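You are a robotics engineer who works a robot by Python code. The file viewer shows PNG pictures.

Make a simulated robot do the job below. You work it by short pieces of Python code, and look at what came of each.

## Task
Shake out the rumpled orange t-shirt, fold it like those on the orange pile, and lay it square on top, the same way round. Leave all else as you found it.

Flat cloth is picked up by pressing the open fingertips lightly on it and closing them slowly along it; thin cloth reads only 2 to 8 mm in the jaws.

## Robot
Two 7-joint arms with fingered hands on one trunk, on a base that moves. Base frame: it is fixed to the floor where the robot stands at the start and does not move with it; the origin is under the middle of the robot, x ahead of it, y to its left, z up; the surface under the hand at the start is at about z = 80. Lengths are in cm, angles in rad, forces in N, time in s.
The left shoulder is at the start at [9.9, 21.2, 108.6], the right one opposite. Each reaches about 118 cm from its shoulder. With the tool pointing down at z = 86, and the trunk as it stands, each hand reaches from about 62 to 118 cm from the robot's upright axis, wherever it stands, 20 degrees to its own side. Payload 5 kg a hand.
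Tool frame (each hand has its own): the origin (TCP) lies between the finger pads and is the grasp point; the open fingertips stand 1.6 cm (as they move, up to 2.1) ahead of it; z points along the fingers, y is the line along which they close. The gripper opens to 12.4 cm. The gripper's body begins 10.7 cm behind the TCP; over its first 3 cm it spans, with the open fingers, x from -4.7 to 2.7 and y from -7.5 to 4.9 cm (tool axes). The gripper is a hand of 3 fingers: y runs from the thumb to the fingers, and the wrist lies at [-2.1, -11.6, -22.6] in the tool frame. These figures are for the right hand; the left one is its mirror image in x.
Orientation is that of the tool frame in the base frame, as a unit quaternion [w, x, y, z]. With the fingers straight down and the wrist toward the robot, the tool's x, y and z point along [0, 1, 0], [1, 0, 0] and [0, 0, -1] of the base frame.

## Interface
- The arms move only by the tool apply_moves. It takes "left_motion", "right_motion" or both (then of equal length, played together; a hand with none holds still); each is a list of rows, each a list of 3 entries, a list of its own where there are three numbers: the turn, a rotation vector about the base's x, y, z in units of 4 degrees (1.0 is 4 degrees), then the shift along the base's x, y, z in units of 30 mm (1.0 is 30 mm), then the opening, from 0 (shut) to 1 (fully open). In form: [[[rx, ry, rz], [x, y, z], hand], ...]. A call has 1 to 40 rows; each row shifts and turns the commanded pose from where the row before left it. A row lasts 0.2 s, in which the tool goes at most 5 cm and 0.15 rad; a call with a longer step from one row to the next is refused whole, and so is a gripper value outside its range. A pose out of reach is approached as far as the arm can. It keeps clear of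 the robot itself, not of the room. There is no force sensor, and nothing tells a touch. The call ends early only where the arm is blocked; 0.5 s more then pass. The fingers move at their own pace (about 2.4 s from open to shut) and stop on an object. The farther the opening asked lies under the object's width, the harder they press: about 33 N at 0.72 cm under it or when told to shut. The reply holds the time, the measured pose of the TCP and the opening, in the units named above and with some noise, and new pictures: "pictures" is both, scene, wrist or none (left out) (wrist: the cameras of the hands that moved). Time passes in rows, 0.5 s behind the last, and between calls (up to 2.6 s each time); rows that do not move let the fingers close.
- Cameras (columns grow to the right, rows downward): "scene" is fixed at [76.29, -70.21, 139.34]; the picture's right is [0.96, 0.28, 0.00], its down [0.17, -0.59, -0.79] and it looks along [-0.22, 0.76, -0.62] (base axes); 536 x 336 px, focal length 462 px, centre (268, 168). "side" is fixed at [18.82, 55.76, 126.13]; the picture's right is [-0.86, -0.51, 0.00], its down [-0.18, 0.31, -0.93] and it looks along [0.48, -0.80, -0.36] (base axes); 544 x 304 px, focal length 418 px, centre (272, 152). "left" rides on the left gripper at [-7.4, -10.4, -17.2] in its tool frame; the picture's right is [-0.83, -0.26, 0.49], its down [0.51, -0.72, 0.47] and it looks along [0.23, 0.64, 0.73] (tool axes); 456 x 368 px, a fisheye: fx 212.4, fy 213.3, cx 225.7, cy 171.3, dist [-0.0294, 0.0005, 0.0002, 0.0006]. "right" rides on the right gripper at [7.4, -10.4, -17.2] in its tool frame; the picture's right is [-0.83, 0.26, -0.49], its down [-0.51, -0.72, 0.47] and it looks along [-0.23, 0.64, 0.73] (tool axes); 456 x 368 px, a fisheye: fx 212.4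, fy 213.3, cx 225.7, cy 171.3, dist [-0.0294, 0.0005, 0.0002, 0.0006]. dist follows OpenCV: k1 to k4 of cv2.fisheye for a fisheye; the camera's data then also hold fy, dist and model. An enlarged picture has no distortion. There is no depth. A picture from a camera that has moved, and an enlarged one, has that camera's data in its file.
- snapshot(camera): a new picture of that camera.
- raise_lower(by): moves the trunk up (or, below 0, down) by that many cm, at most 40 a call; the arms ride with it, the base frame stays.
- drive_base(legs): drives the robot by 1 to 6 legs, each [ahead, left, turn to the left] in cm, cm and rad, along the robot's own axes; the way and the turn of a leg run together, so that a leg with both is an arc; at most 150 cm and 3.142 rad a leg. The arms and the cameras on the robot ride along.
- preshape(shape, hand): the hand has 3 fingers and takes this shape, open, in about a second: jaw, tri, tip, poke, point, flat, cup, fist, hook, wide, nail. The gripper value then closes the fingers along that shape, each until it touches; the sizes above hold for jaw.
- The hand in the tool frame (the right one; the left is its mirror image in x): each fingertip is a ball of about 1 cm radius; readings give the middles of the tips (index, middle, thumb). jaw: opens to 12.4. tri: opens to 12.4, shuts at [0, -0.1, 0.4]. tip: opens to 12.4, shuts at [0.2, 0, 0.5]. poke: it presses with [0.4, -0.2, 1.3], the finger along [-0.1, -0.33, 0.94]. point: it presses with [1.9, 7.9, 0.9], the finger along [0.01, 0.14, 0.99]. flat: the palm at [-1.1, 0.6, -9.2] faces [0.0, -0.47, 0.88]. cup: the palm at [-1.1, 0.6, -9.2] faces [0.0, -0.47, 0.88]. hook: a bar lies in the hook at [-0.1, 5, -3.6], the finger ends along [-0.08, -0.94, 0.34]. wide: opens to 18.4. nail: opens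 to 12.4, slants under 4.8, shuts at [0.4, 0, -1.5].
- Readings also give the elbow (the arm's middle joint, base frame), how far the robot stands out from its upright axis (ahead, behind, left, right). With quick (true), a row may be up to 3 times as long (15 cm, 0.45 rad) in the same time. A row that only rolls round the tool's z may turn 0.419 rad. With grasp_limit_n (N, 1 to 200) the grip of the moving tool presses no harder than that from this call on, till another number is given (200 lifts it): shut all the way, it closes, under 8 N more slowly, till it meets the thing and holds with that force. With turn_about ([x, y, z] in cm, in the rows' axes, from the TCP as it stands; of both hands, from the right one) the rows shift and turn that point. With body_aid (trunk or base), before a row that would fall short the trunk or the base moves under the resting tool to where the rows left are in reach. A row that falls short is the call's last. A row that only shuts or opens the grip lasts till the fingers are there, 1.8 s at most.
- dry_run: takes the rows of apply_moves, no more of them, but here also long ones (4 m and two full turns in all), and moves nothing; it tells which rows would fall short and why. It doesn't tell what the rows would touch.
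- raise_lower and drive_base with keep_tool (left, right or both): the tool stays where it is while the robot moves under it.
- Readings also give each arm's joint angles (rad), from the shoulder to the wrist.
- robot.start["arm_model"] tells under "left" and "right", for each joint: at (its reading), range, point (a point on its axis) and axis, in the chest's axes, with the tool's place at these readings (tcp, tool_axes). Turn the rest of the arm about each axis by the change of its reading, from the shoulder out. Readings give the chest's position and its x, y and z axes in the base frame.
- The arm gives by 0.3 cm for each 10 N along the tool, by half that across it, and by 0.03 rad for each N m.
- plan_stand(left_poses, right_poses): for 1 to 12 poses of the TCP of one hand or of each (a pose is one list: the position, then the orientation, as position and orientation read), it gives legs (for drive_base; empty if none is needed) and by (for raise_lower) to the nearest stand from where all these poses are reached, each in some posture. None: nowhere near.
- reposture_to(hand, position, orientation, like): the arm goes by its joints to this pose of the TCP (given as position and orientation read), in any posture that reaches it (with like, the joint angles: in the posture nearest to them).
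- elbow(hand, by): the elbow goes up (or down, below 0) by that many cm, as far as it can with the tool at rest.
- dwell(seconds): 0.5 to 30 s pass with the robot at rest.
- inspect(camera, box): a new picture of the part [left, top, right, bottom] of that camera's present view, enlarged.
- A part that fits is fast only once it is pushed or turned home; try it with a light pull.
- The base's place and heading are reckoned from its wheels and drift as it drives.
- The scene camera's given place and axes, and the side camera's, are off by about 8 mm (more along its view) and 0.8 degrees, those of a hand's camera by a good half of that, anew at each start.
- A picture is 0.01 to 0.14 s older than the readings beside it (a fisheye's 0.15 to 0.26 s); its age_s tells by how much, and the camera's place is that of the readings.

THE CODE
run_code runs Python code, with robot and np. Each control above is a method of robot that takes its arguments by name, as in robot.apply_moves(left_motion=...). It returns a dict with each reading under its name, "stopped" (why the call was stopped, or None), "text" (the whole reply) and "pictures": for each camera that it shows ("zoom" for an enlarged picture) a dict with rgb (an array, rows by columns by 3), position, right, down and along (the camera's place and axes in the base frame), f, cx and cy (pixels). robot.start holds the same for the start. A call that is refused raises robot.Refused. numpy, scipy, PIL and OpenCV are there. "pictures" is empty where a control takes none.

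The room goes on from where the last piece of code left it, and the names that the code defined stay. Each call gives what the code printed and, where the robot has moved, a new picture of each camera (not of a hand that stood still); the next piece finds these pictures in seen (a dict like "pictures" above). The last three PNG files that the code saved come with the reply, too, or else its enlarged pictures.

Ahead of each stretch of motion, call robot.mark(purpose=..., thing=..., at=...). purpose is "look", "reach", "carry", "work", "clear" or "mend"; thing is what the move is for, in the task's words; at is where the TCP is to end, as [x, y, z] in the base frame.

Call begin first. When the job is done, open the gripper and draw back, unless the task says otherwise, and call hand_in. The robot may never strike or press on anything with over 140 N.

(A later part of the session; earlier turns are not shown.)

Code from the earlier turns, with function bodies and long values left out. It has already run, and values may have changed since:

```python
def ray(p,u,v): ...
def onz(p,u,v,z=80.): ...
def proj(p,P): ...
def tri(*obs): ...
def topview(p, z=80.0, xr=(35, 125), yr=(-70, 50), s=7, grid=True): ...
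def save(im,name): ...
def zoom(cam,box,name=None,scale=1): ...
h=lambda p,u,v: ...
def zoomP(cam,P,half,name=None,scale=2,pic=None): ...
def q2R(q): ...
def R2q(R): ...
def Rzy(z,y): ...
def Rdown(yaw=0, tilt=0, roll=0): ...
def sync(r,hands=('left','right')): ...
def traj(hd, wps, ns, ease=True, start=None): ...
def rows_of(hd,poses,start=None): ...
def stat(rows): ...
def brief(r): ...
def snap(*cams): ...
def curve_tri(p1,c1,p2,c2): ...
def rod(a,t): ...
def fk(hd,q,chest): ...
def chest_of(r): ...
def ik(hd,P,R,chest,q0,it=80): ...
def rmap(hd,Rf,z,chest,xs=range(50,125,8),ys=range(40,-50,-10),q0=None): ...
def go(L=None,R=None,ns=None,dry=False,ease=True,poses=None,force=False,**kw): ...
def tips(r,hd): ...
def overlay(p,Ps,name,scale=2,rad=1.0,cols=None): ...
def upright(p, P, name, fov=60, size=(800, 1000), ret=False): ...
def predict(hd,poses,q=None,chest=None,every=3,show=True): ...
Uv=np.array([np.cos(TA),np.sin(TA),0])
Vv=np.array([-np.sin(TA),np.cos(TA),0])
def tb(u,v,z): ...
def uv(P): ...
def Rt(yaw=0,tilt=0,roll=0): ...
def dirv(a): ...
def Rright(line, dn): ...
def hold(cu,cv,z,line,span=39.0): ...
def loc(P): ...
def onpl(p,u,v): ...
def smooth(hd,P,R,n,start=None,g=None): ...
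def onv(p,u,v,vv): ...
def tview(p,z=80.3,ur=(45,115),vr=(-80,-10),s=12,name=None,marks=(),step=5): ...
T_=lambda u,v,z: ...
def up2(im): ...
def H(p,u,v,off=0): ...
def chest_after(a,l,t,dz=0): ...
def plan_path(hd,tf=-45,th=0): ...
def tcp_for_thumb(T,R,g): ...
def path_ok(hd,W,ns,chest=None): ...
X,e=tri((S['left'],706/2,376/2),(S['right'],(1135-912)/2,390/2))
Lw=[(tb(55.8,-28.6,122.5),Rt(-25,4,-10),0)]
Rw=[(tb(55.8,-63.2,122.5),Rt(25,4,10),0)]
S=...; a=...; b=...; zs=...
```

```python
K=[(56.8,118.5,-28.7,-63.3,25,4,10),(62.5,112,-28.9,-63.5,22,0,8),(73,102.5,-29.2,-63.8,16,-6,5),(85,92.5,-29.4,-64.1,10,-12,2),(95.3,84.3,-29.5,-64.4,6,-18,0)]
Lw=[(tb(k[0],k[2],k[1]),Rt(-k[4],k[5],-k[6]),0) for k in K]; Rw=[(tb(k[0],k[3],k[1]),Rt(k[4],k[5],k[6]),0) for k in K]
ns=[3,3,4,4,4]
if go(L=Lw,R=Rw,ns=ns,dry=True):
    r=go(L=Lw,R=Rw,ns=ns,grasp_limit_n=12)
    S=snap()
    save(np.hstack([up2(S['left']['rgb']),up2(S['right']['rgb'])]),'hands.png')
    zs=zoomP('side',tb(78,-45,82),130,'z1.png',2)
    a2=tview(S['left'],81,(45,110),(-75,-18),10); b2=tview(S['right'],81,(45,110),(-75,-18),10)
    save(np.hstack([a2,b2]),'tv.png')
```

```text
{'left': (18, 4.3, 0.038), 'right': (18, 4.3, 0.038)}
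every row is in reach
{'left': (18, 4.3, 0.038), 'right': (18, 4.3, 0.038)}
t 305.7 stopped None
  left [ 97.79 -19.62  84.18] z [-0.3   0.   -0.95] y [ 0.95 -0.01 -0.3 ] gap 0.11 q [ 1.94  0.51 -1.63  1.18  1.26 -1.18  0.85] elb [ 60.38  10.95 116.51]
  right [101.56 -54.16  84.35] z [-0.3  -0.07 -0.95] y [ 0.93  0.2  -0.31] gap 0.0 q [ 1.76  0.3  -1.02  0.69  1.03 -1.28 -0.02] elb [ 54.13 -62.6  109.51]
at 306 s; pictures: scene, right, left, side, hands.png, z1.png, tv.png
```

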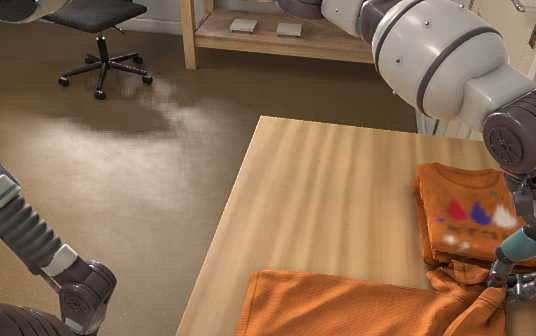

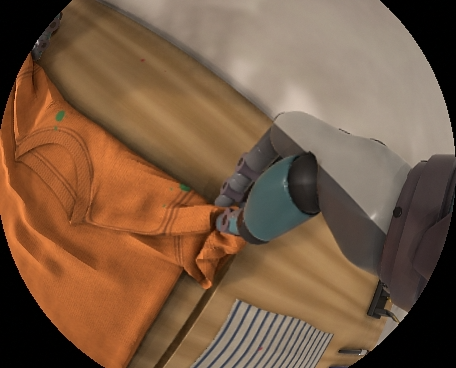

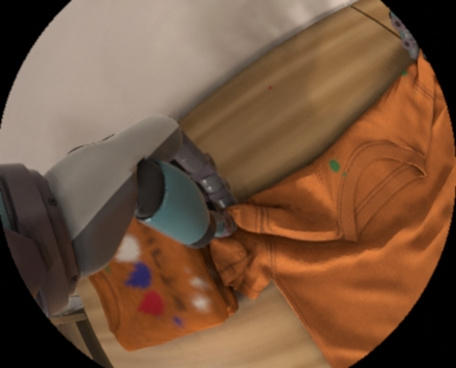

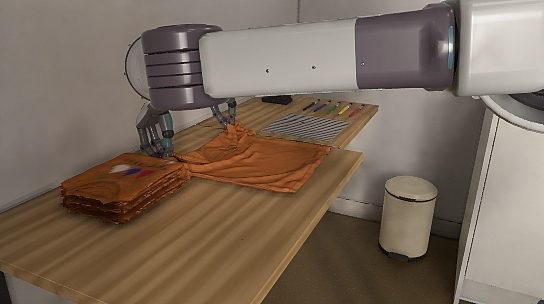

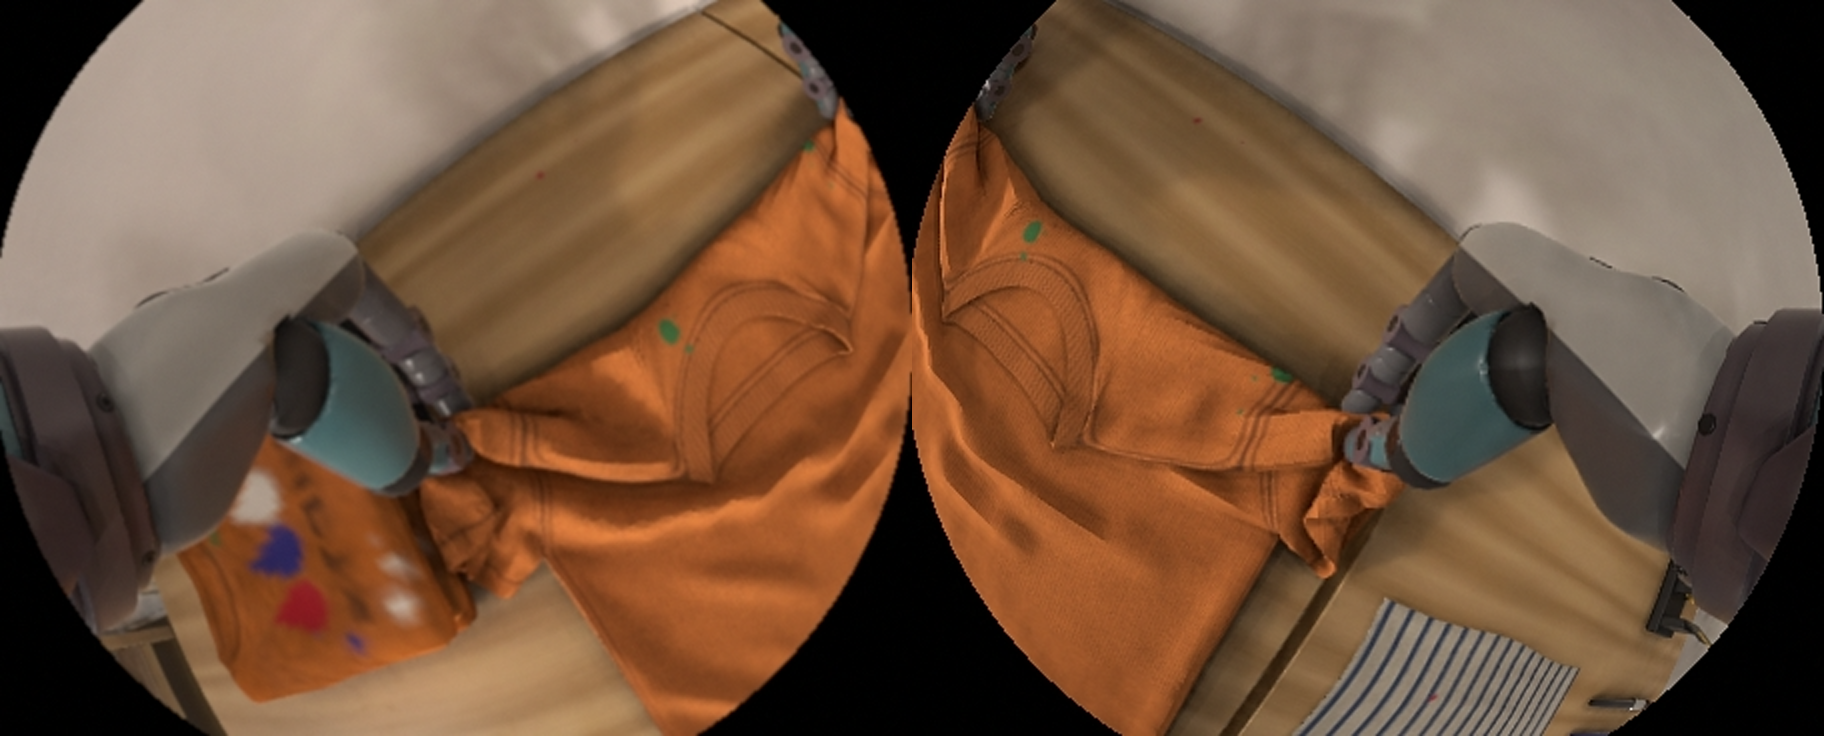

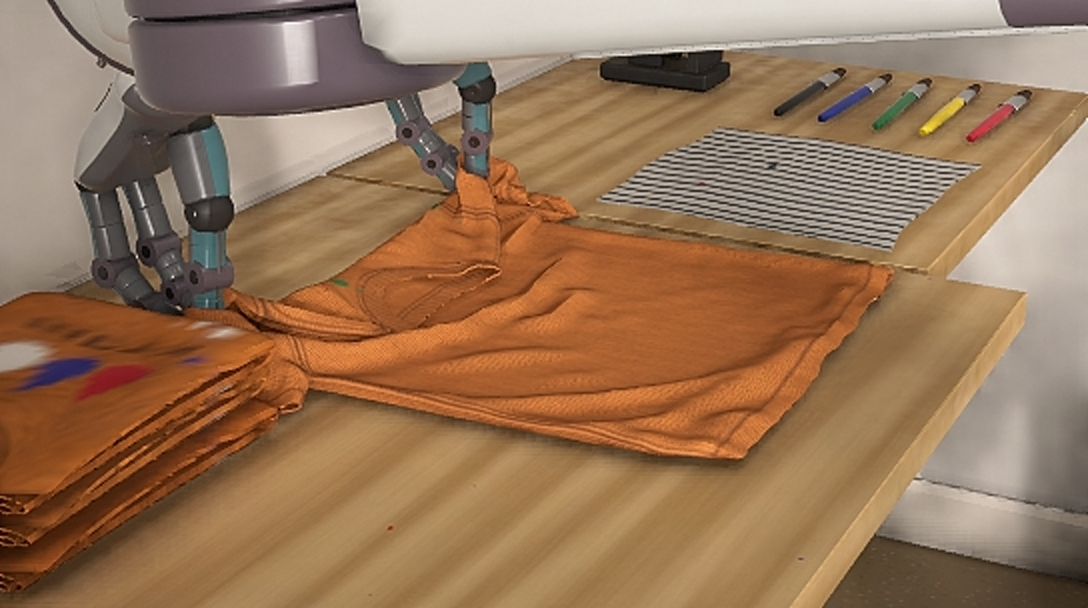

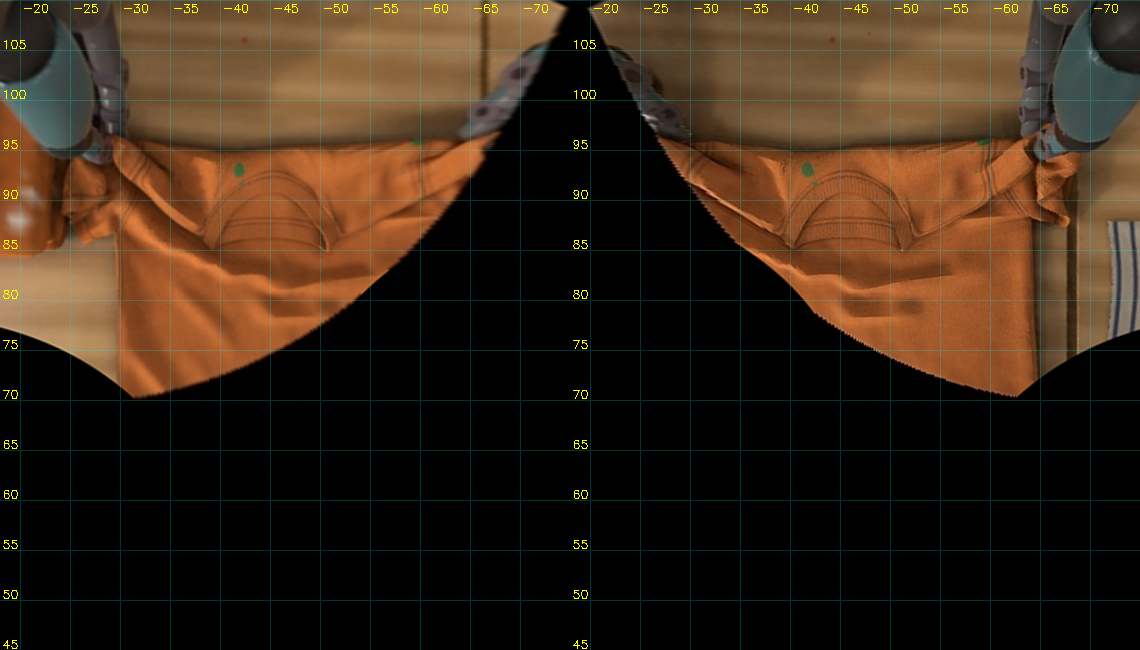

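```python
robot.mark(purpose='mend',thing='shoulders of the orange t-shirt, folded back after laying',at=[float(x) for x in tb(89,-35.8,89)])
Lw=[(tb(96.0,-29.6,84.6),None,0.2),(tb(96.1,-29.6,85.2),None,0.24),(tb(95,-30.8,89.5),Rt(-12,-10),0.26),(tb(89,-35.8,89),Rt(-22,10),0.26)]
Rw=[(tb(96.0,-64.3,84.6),None,0.2),(tb(96.1,-64.3,85.2),None,0.24),(tb(95,-62.8,89.5),Rt(10,-10),0.26),(tb(88,-55.8,89),Rt(18,10),0.26)]
ns=[4,2,4,6]
if go(L=Lw,R=Rw,ns=ns,dry=True):
    r=go(L=Lw,R=Rw,ns=ns,grasp_limit_n=12)
    S=snap()
    a=zoomP('left',tb(89,-50,82),85,None); b=zoomP('right',tb(89,-40,82),85,None)
    save(np.hstack([up2(a['rgb']),up2(b['rgb'])]),'hands.png')
    zs=zoomP('side',tb(85,-45,82),90,'z1.png',2)
    a2=tview(S['left'],81.5,(60,110),(-75,-18),12); b2=tview(S['right'],81.5,(60,110),(-75,-18),12)
    save(np.hstack([a2,b2]),'tv.png')
```

```text
{'left': (16, 1.8, 0.065), 'right': (16, 2.29, 0.063)}
every row is in reach
{'left': (16, 1.8, 0.065), 'right': (16, 2.29, 0.063)}
t 310.1 stopped None
  left [ 92.2  -26.44  89.06] z [ 0.17 -0.05 -0.98] y [ 0.95 -0.28  0.18] gap 3.39 q [ 1.93  0.67 -1.65  1.7   0.7  -0.96  1.16] elb [ 56.82  18.28 116.47]
  right [ 93.27 -46.27  88.99] z [ 0.16  0.07 -0.99] y [0.9  0.4  0.17] gap 3.12 q [ 1.48  0.63 -0.94  1.54  0.93 -0.98  0.22] elb [ 42.52 -76.   101.67]
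at 310 s; pictures: scene, right, left, side, hands.png, z1.png, tv.png
```

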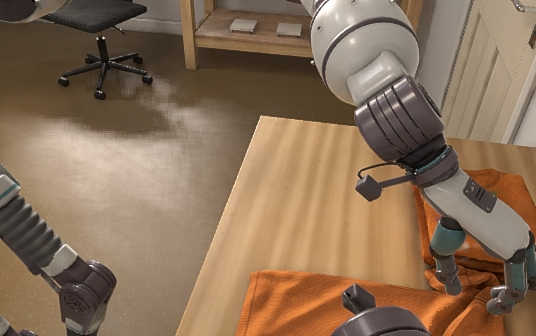

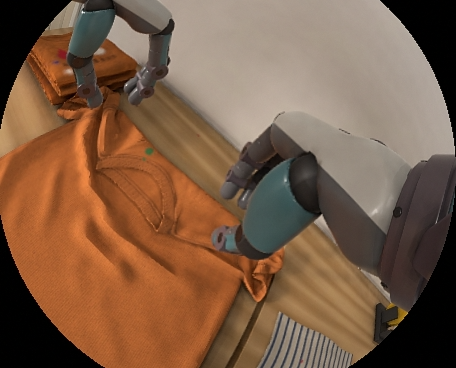

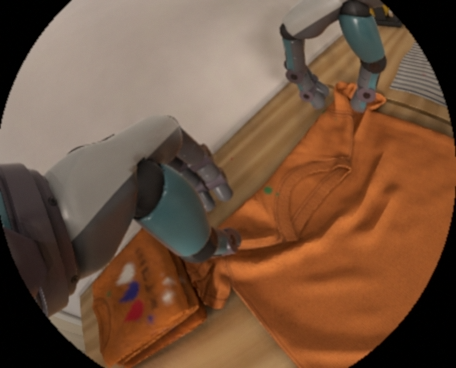

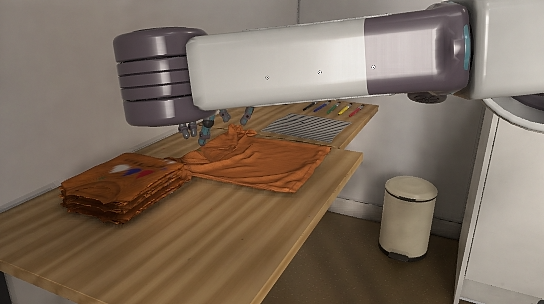

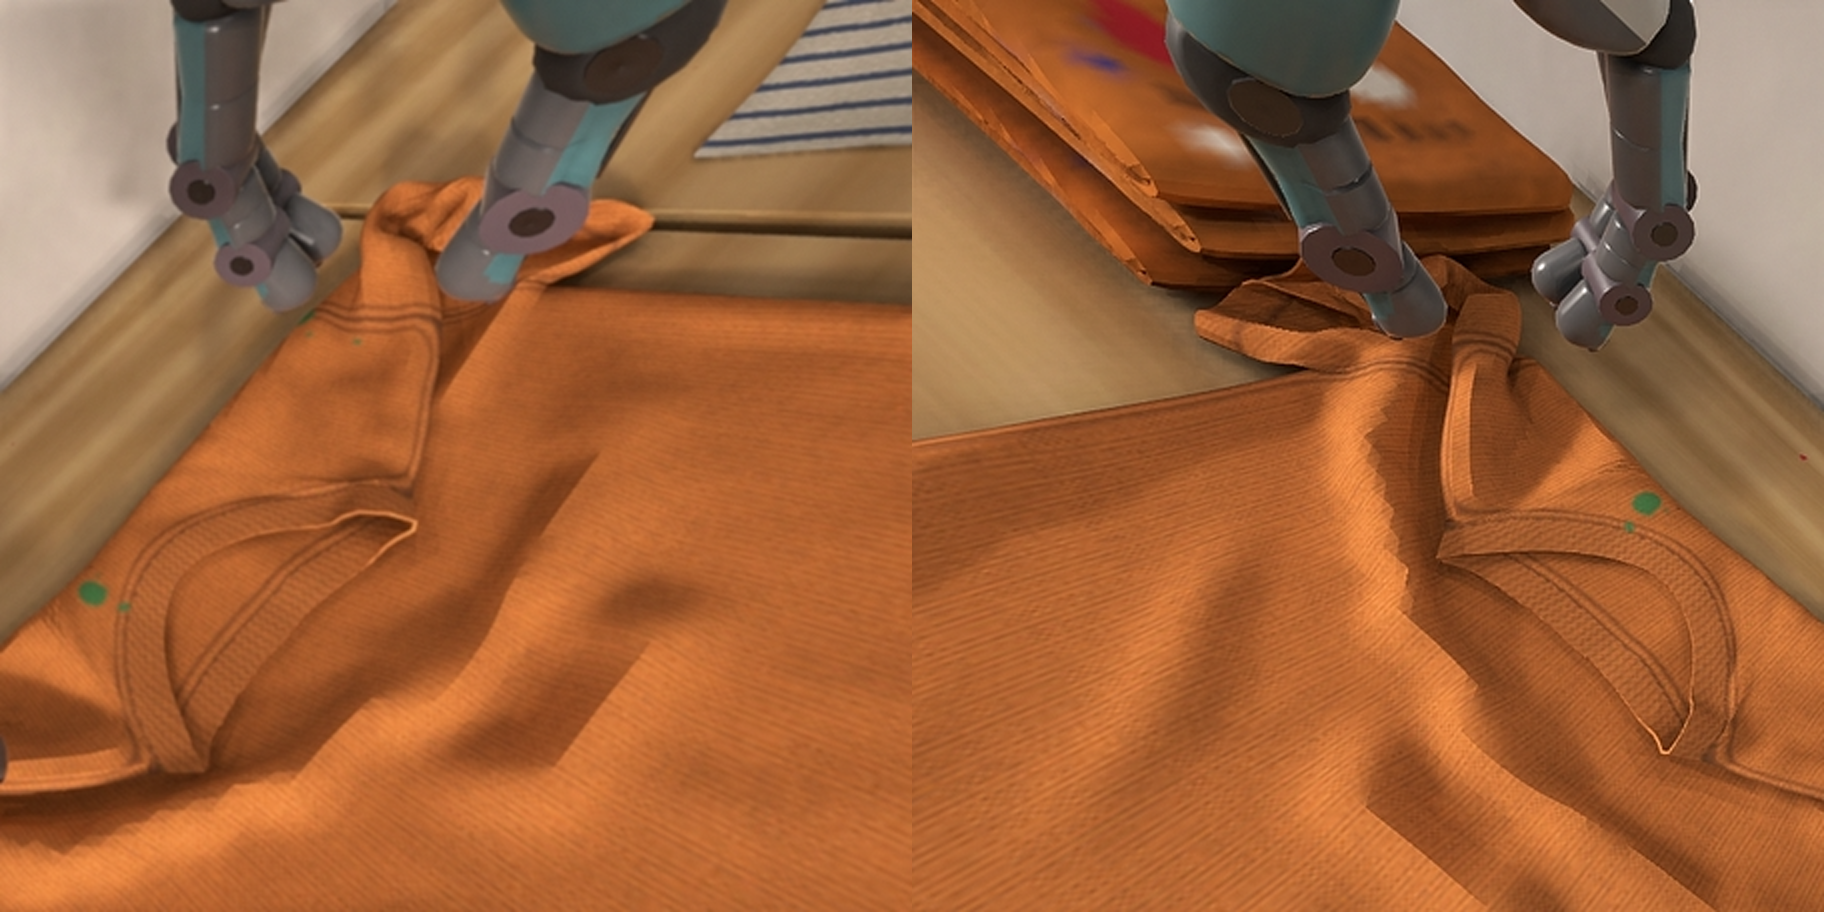

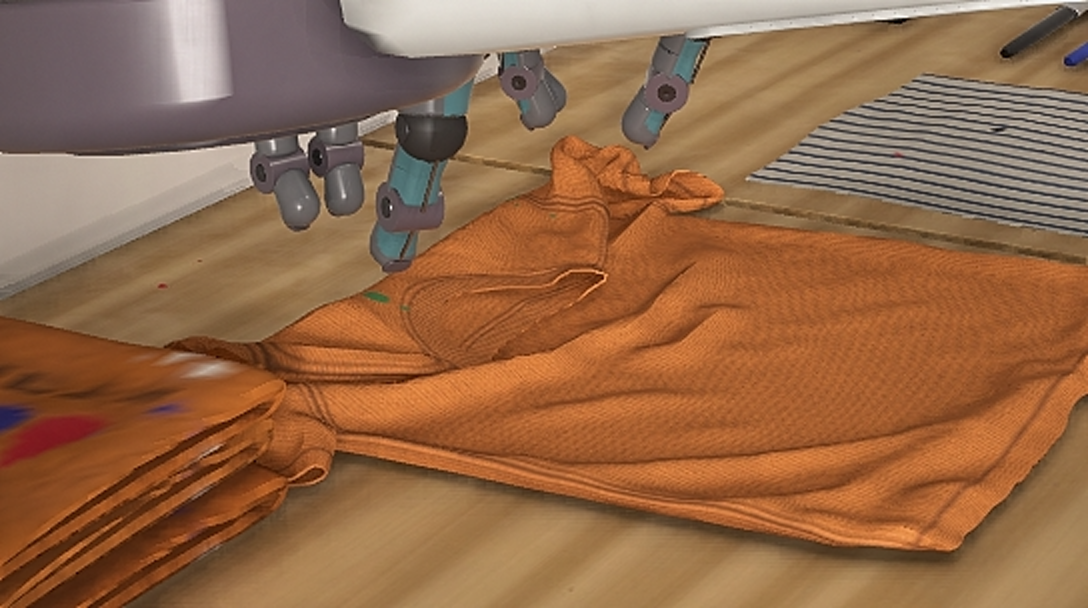

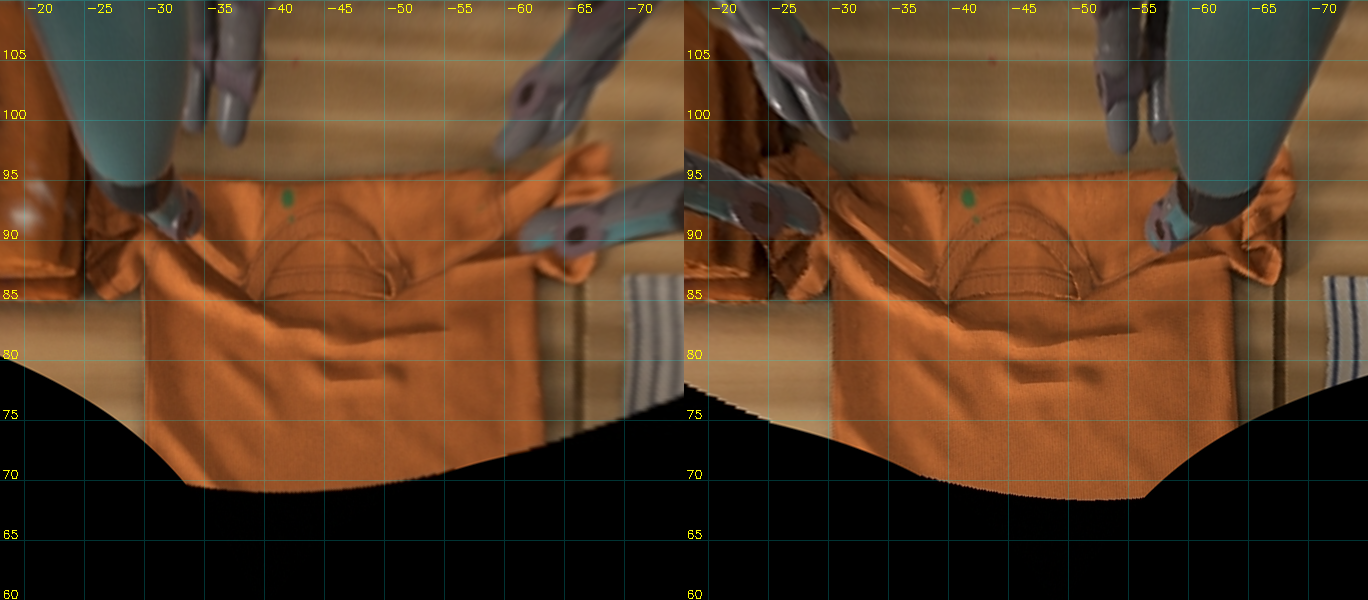

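```python
def T(*ob):
    X,e=tri(*ob); return np.round(uv(X),1),e
print('L collar base',T(H(a,148,762),H(b,1445,520,912)))
print('R collar base',T(H(a,413,486),H(b,1722,765,912)), T(H(a,413,486),H(zs,600,264)))
print('R collar peak',T(H(a,416,524),H(b,1665,753,912),H(zs,606,273)))
print('L collar peak',T(H(a,205,771),H(b,1438,556,912)))
print('R seam end',T(H(a,439,330),H(zs,608,212)))
print('L seam end',T(H(b,1452,348,912),H(zs,272,372)))
print('green',T(H(a,92,594),H(b,1647,503,912),H(zs,377,297)))
c=zoomP('left',tb(89,-36,82),45,None); d=zoomP('right',tb(88,-56,82),45,None)
save(np.hstack([up2(c['rgb']),up2(d['rgb'])]),'own.png')
z5=zoomP('side',tb(90,-35,82),30,'z1.png',2)
z6=zoomP('scene',tb(90,-34,82),40,'z2.png',2)
```

```text
L collar base (array([ 86.4, -38.3,  80.9]), [0.14, 0.14])
R collar base (array([ 86.9, -52.8,  80.3]), [0.09, 0.09]) (array([ 85.9, -51.7,  82. ]), [0.0, 0.0])
R collar peak (array([ 85. , -50.8,  81.8]), [0.26, 0.18, 0.16])
L collar peak (array([ 85.1, -39.4,  80.6]), [0.05, 0.05])
R seam end (array([ 89.4, -58.7,  82.1]), [0.02, 0.02])
L seam end (array([ 91.5, -31.6,  82.6]), [0.02, 0.02])
green (array([ 92.9, -42. ,  82.2]), [0.25, 0.18, 0.16])
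at 310 s; pictures: own.png, z1.png, z2.png
```

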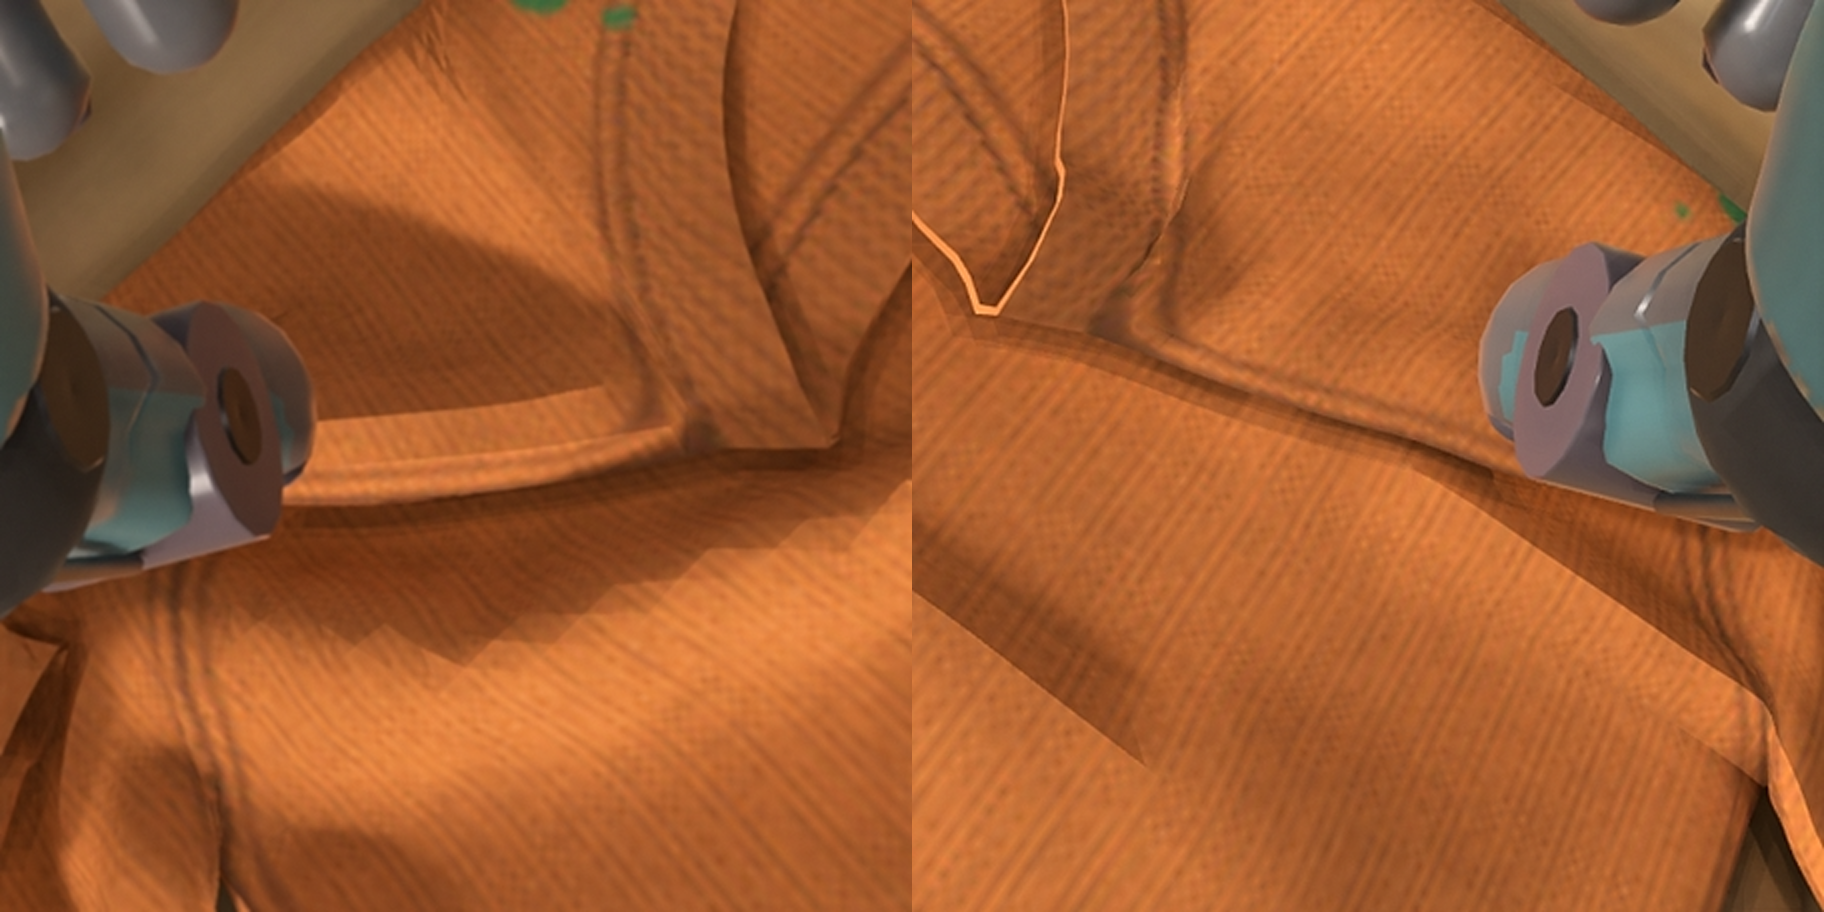

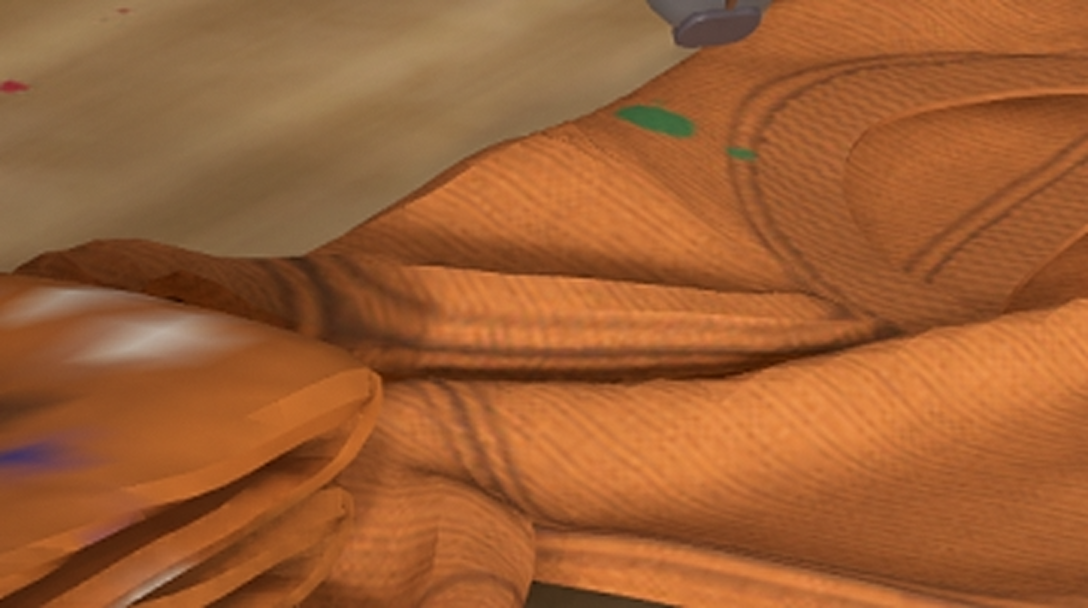

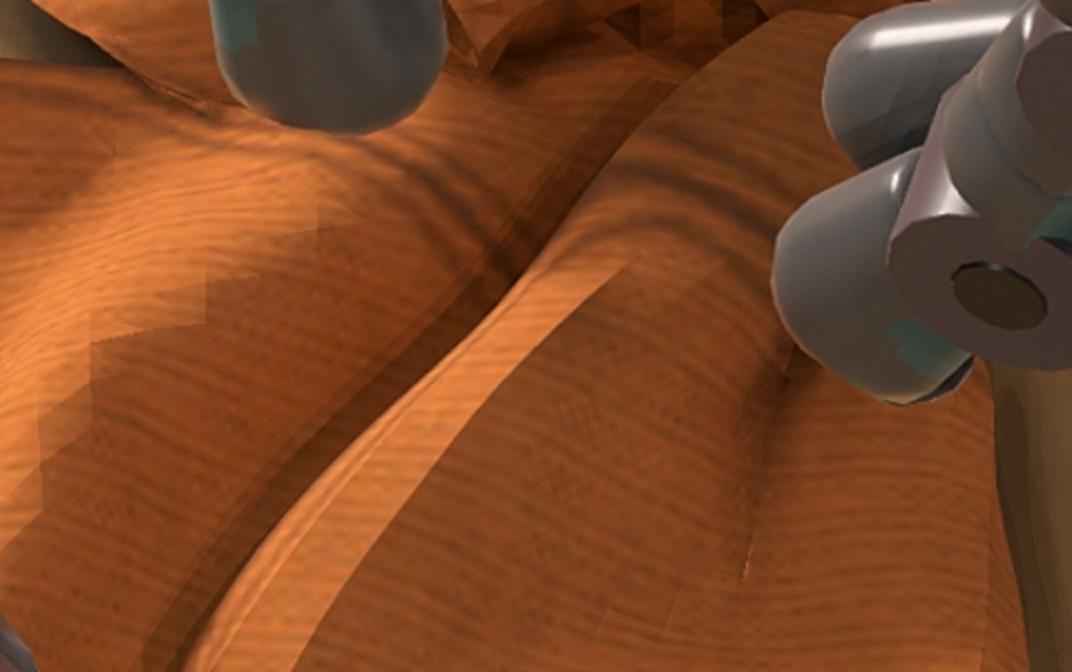

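```python
RLg=Rt(-36,5); RRg=Rt(25,5)
dL=np.array([np.cos(np.radians(-36)),np.sin(np.radians(-36))]); dR=np.array([np.cos(np.radians(25)),np.sin(np.radians(25))])
eL=np.array([89.5,-34.1])-1.35*dL; eR=np.array([88.3,-56.6])-1.35*dR
PL=tcp_for_thumb(tb(*eL,81.65),RLg,0.25); PR=tcp_for_thumb(tb(*eR,81.65),RRg,0.25)
print(np.round(uv(PL),2),np.round(uv(PR),2))
def pinch_poses(hd,P,R_,g,d,adv=0.4,n_app=(3,4),nclose=7,dz=-0.1):
    p=traj(hd,[(P+[0,0,3.5],R_,g),(P,R_,g)],list(n_app)); p+=[list(p[-1])]
    p+=traj(hd,[(P+adv*(d[0]*Uv+d[1]*Vv)+[0,0,dz],None,0.0),(None,None,0)],[nclose,2],start=p[-1]); return p
pl=pinch_poses('left',PL,RLg,0.25,dL); pr=pinch_poses('right',PR,RRg,0.25,dR)
pl+=traj('left',[(pl[-1][0]+2.0*Uv+[0,0,4.5],Rt(-28,3),0)],[5],start=pl[-1]); pr+=traj('right',[(pr[-1][0]+2.0*Uv+[0,0,4.5],Rt(20,3),0)],[5],start=pr[-1])
if go(poses={'left':pl,'right':pr},dry=True):
    robot.mark(purpose='mend',thing='turn the shoulders of the orange t-shirt forward',at=[float(x) for x in tb(103,-34.5,83)])
    r=go(poses={'left':pl,'right':pr},grasp_limit_n=12)
    S=snap()
    a=zoomP('left',tb(91,-50,84),85,None); b=zoomP('right',tb(91,-40,84),85,None)
    save(np.hstack([up2(a['rgb']),up2(b['rgb'])]),'hands.png')
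    zs=zoomP('side',tb(85,-45,82),90,'z1.png',2)
```

```text
[ 90.48 -34.81  82.23] [ 89.4  -56.09  82.23]
{'left': (22, 1.61, 0.086), 'right': (22, 1.52, 0.05)}
every row is in reach
{'left': (22, 1.61, 0.086), 'right': (22, 1.52, 0.05)}
t 316.0 stopped None
  left [ 95.88 -25.43  86.68] z [ 0.05 -0.02 -1.  ] y [ 0.92 -0.38  0.06] gap 0.68 q [ 1.96  0.62 -1.69  1.5   0.98 -0.84  0.85] elb [ 58.31  16.06 116.85]
  right [ 97.07 -45.96  86.72] z [ 0.05  0.02 -1.  ] y [0.9  0.44 0.05] gap 0.54 q [ 1.57  0.53 -0.99  1.31  1.03 -1.04  0.07] elb [ 46.66 -72.08 103.01]
at 316 s; pictures: scene, right, left, side, hands.png, z1.png
```

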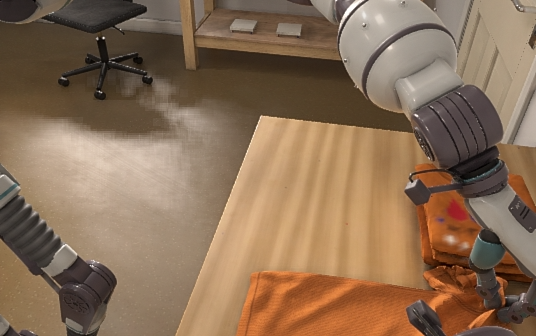

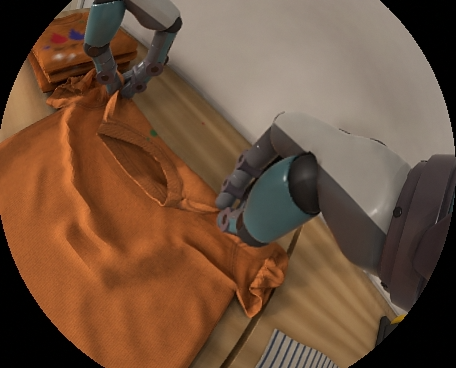

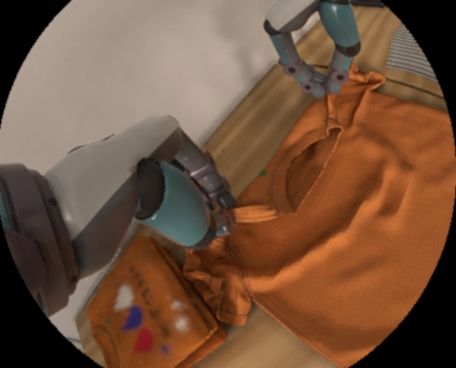

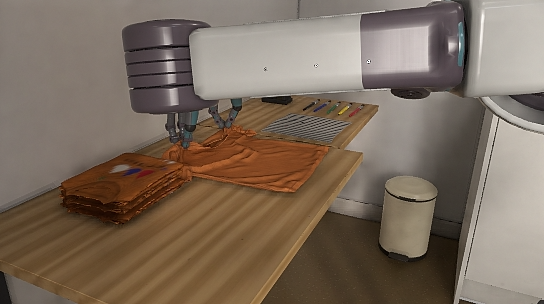

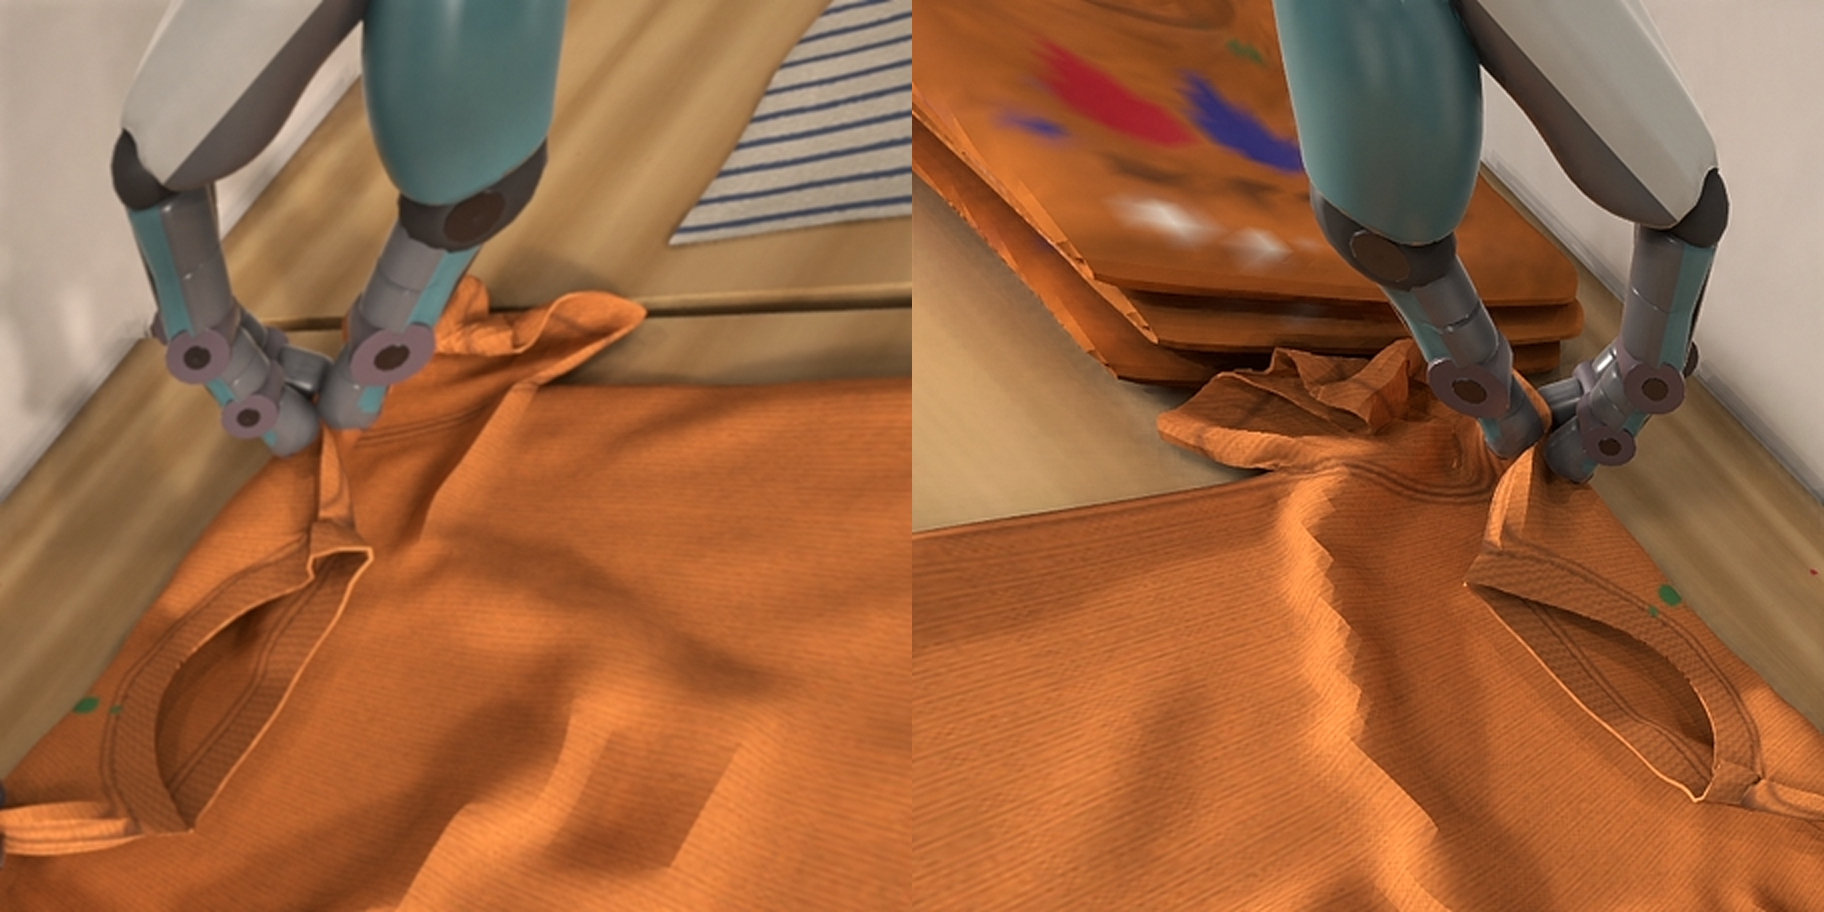

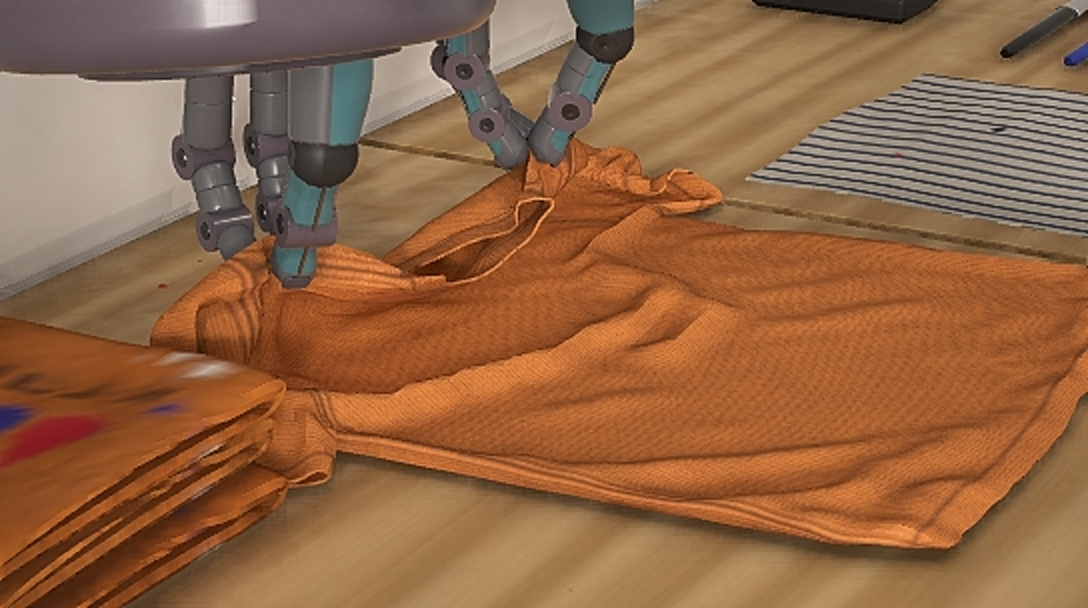

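```python
print('hem L',np.round(uv(onz(zs,958/2,546/2,80.3)),1), np.round(uv(onz(S['scene'],252,273,80.3)),1))
Lw=[(tb(91,-35.3,98.5),Rt(-14,0),0),(tb(95.5,-35.4,91),Rt(-10,-6),0),(tb(100.6,-35.4,83.4),Rt(-8,-12),0)]
Rw=[(tb(91,-57.6,98.5),Rt(12,0),0),(tb(95.5,-57.9,91),Rt(8,-6),0),(tb(100.6,-58.0,83.4),Rt(6,-8),0)]
ns=[7,5,6]
if go(L=Lw,R=Rw,ns=ns,dry=True):
    r=go(L=Lw,R=Rw,ns=ns,grasp_limit_n=12)
    S=snap()
    save(np.hstack([up2(S['left']['rgb']),up2(S['right']['rgb'])]),'hands.png')
    zs=zoomP('side',tb(78,-45,82),130,'z1.png',2)
    a2=tview(S['left'],81,(60,110),(-75,-18),12); b2=tview(S['right'],81,(60,110),(-75,-18),12)
    save(np.hstack([a2,b2]),'tv.png')
```

```text
hem L [ 58.3 -32.6  80.3] [ 57.5 -31.   80.3]
{'left': (18, 2.56, 0.036), 'right': (18, 2.56, 0.025)}
every row is in reach
{'left': (18, 2.56, 0.036), 'right': (18, 2.56, 0.025)}
t 320.2 stopped None
  left [103.7  -24.91  83.48] z [-0.2   0.   -0.98] y [ 0.98 -0.04 -0.2 ] gap 0.46 q [ 1.94  0.35 -1.65  0.96  1.23 -1.06  0.78] elb [ 61.96   3.77 115.53]
  right [106.05 -47.2   83.58] z [-0.13 -0.03 -0.99] y [ 0.97  0.2  -0.14] gap 0.54 q [ 1.74  0.23 -1.02  0.68  0.98 -1.09  0.05] elb [ 54.8  -59.09 108.15]
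at 320 s; pictures: scene, right, left, side, hands.png, z1.png, tv.png
```

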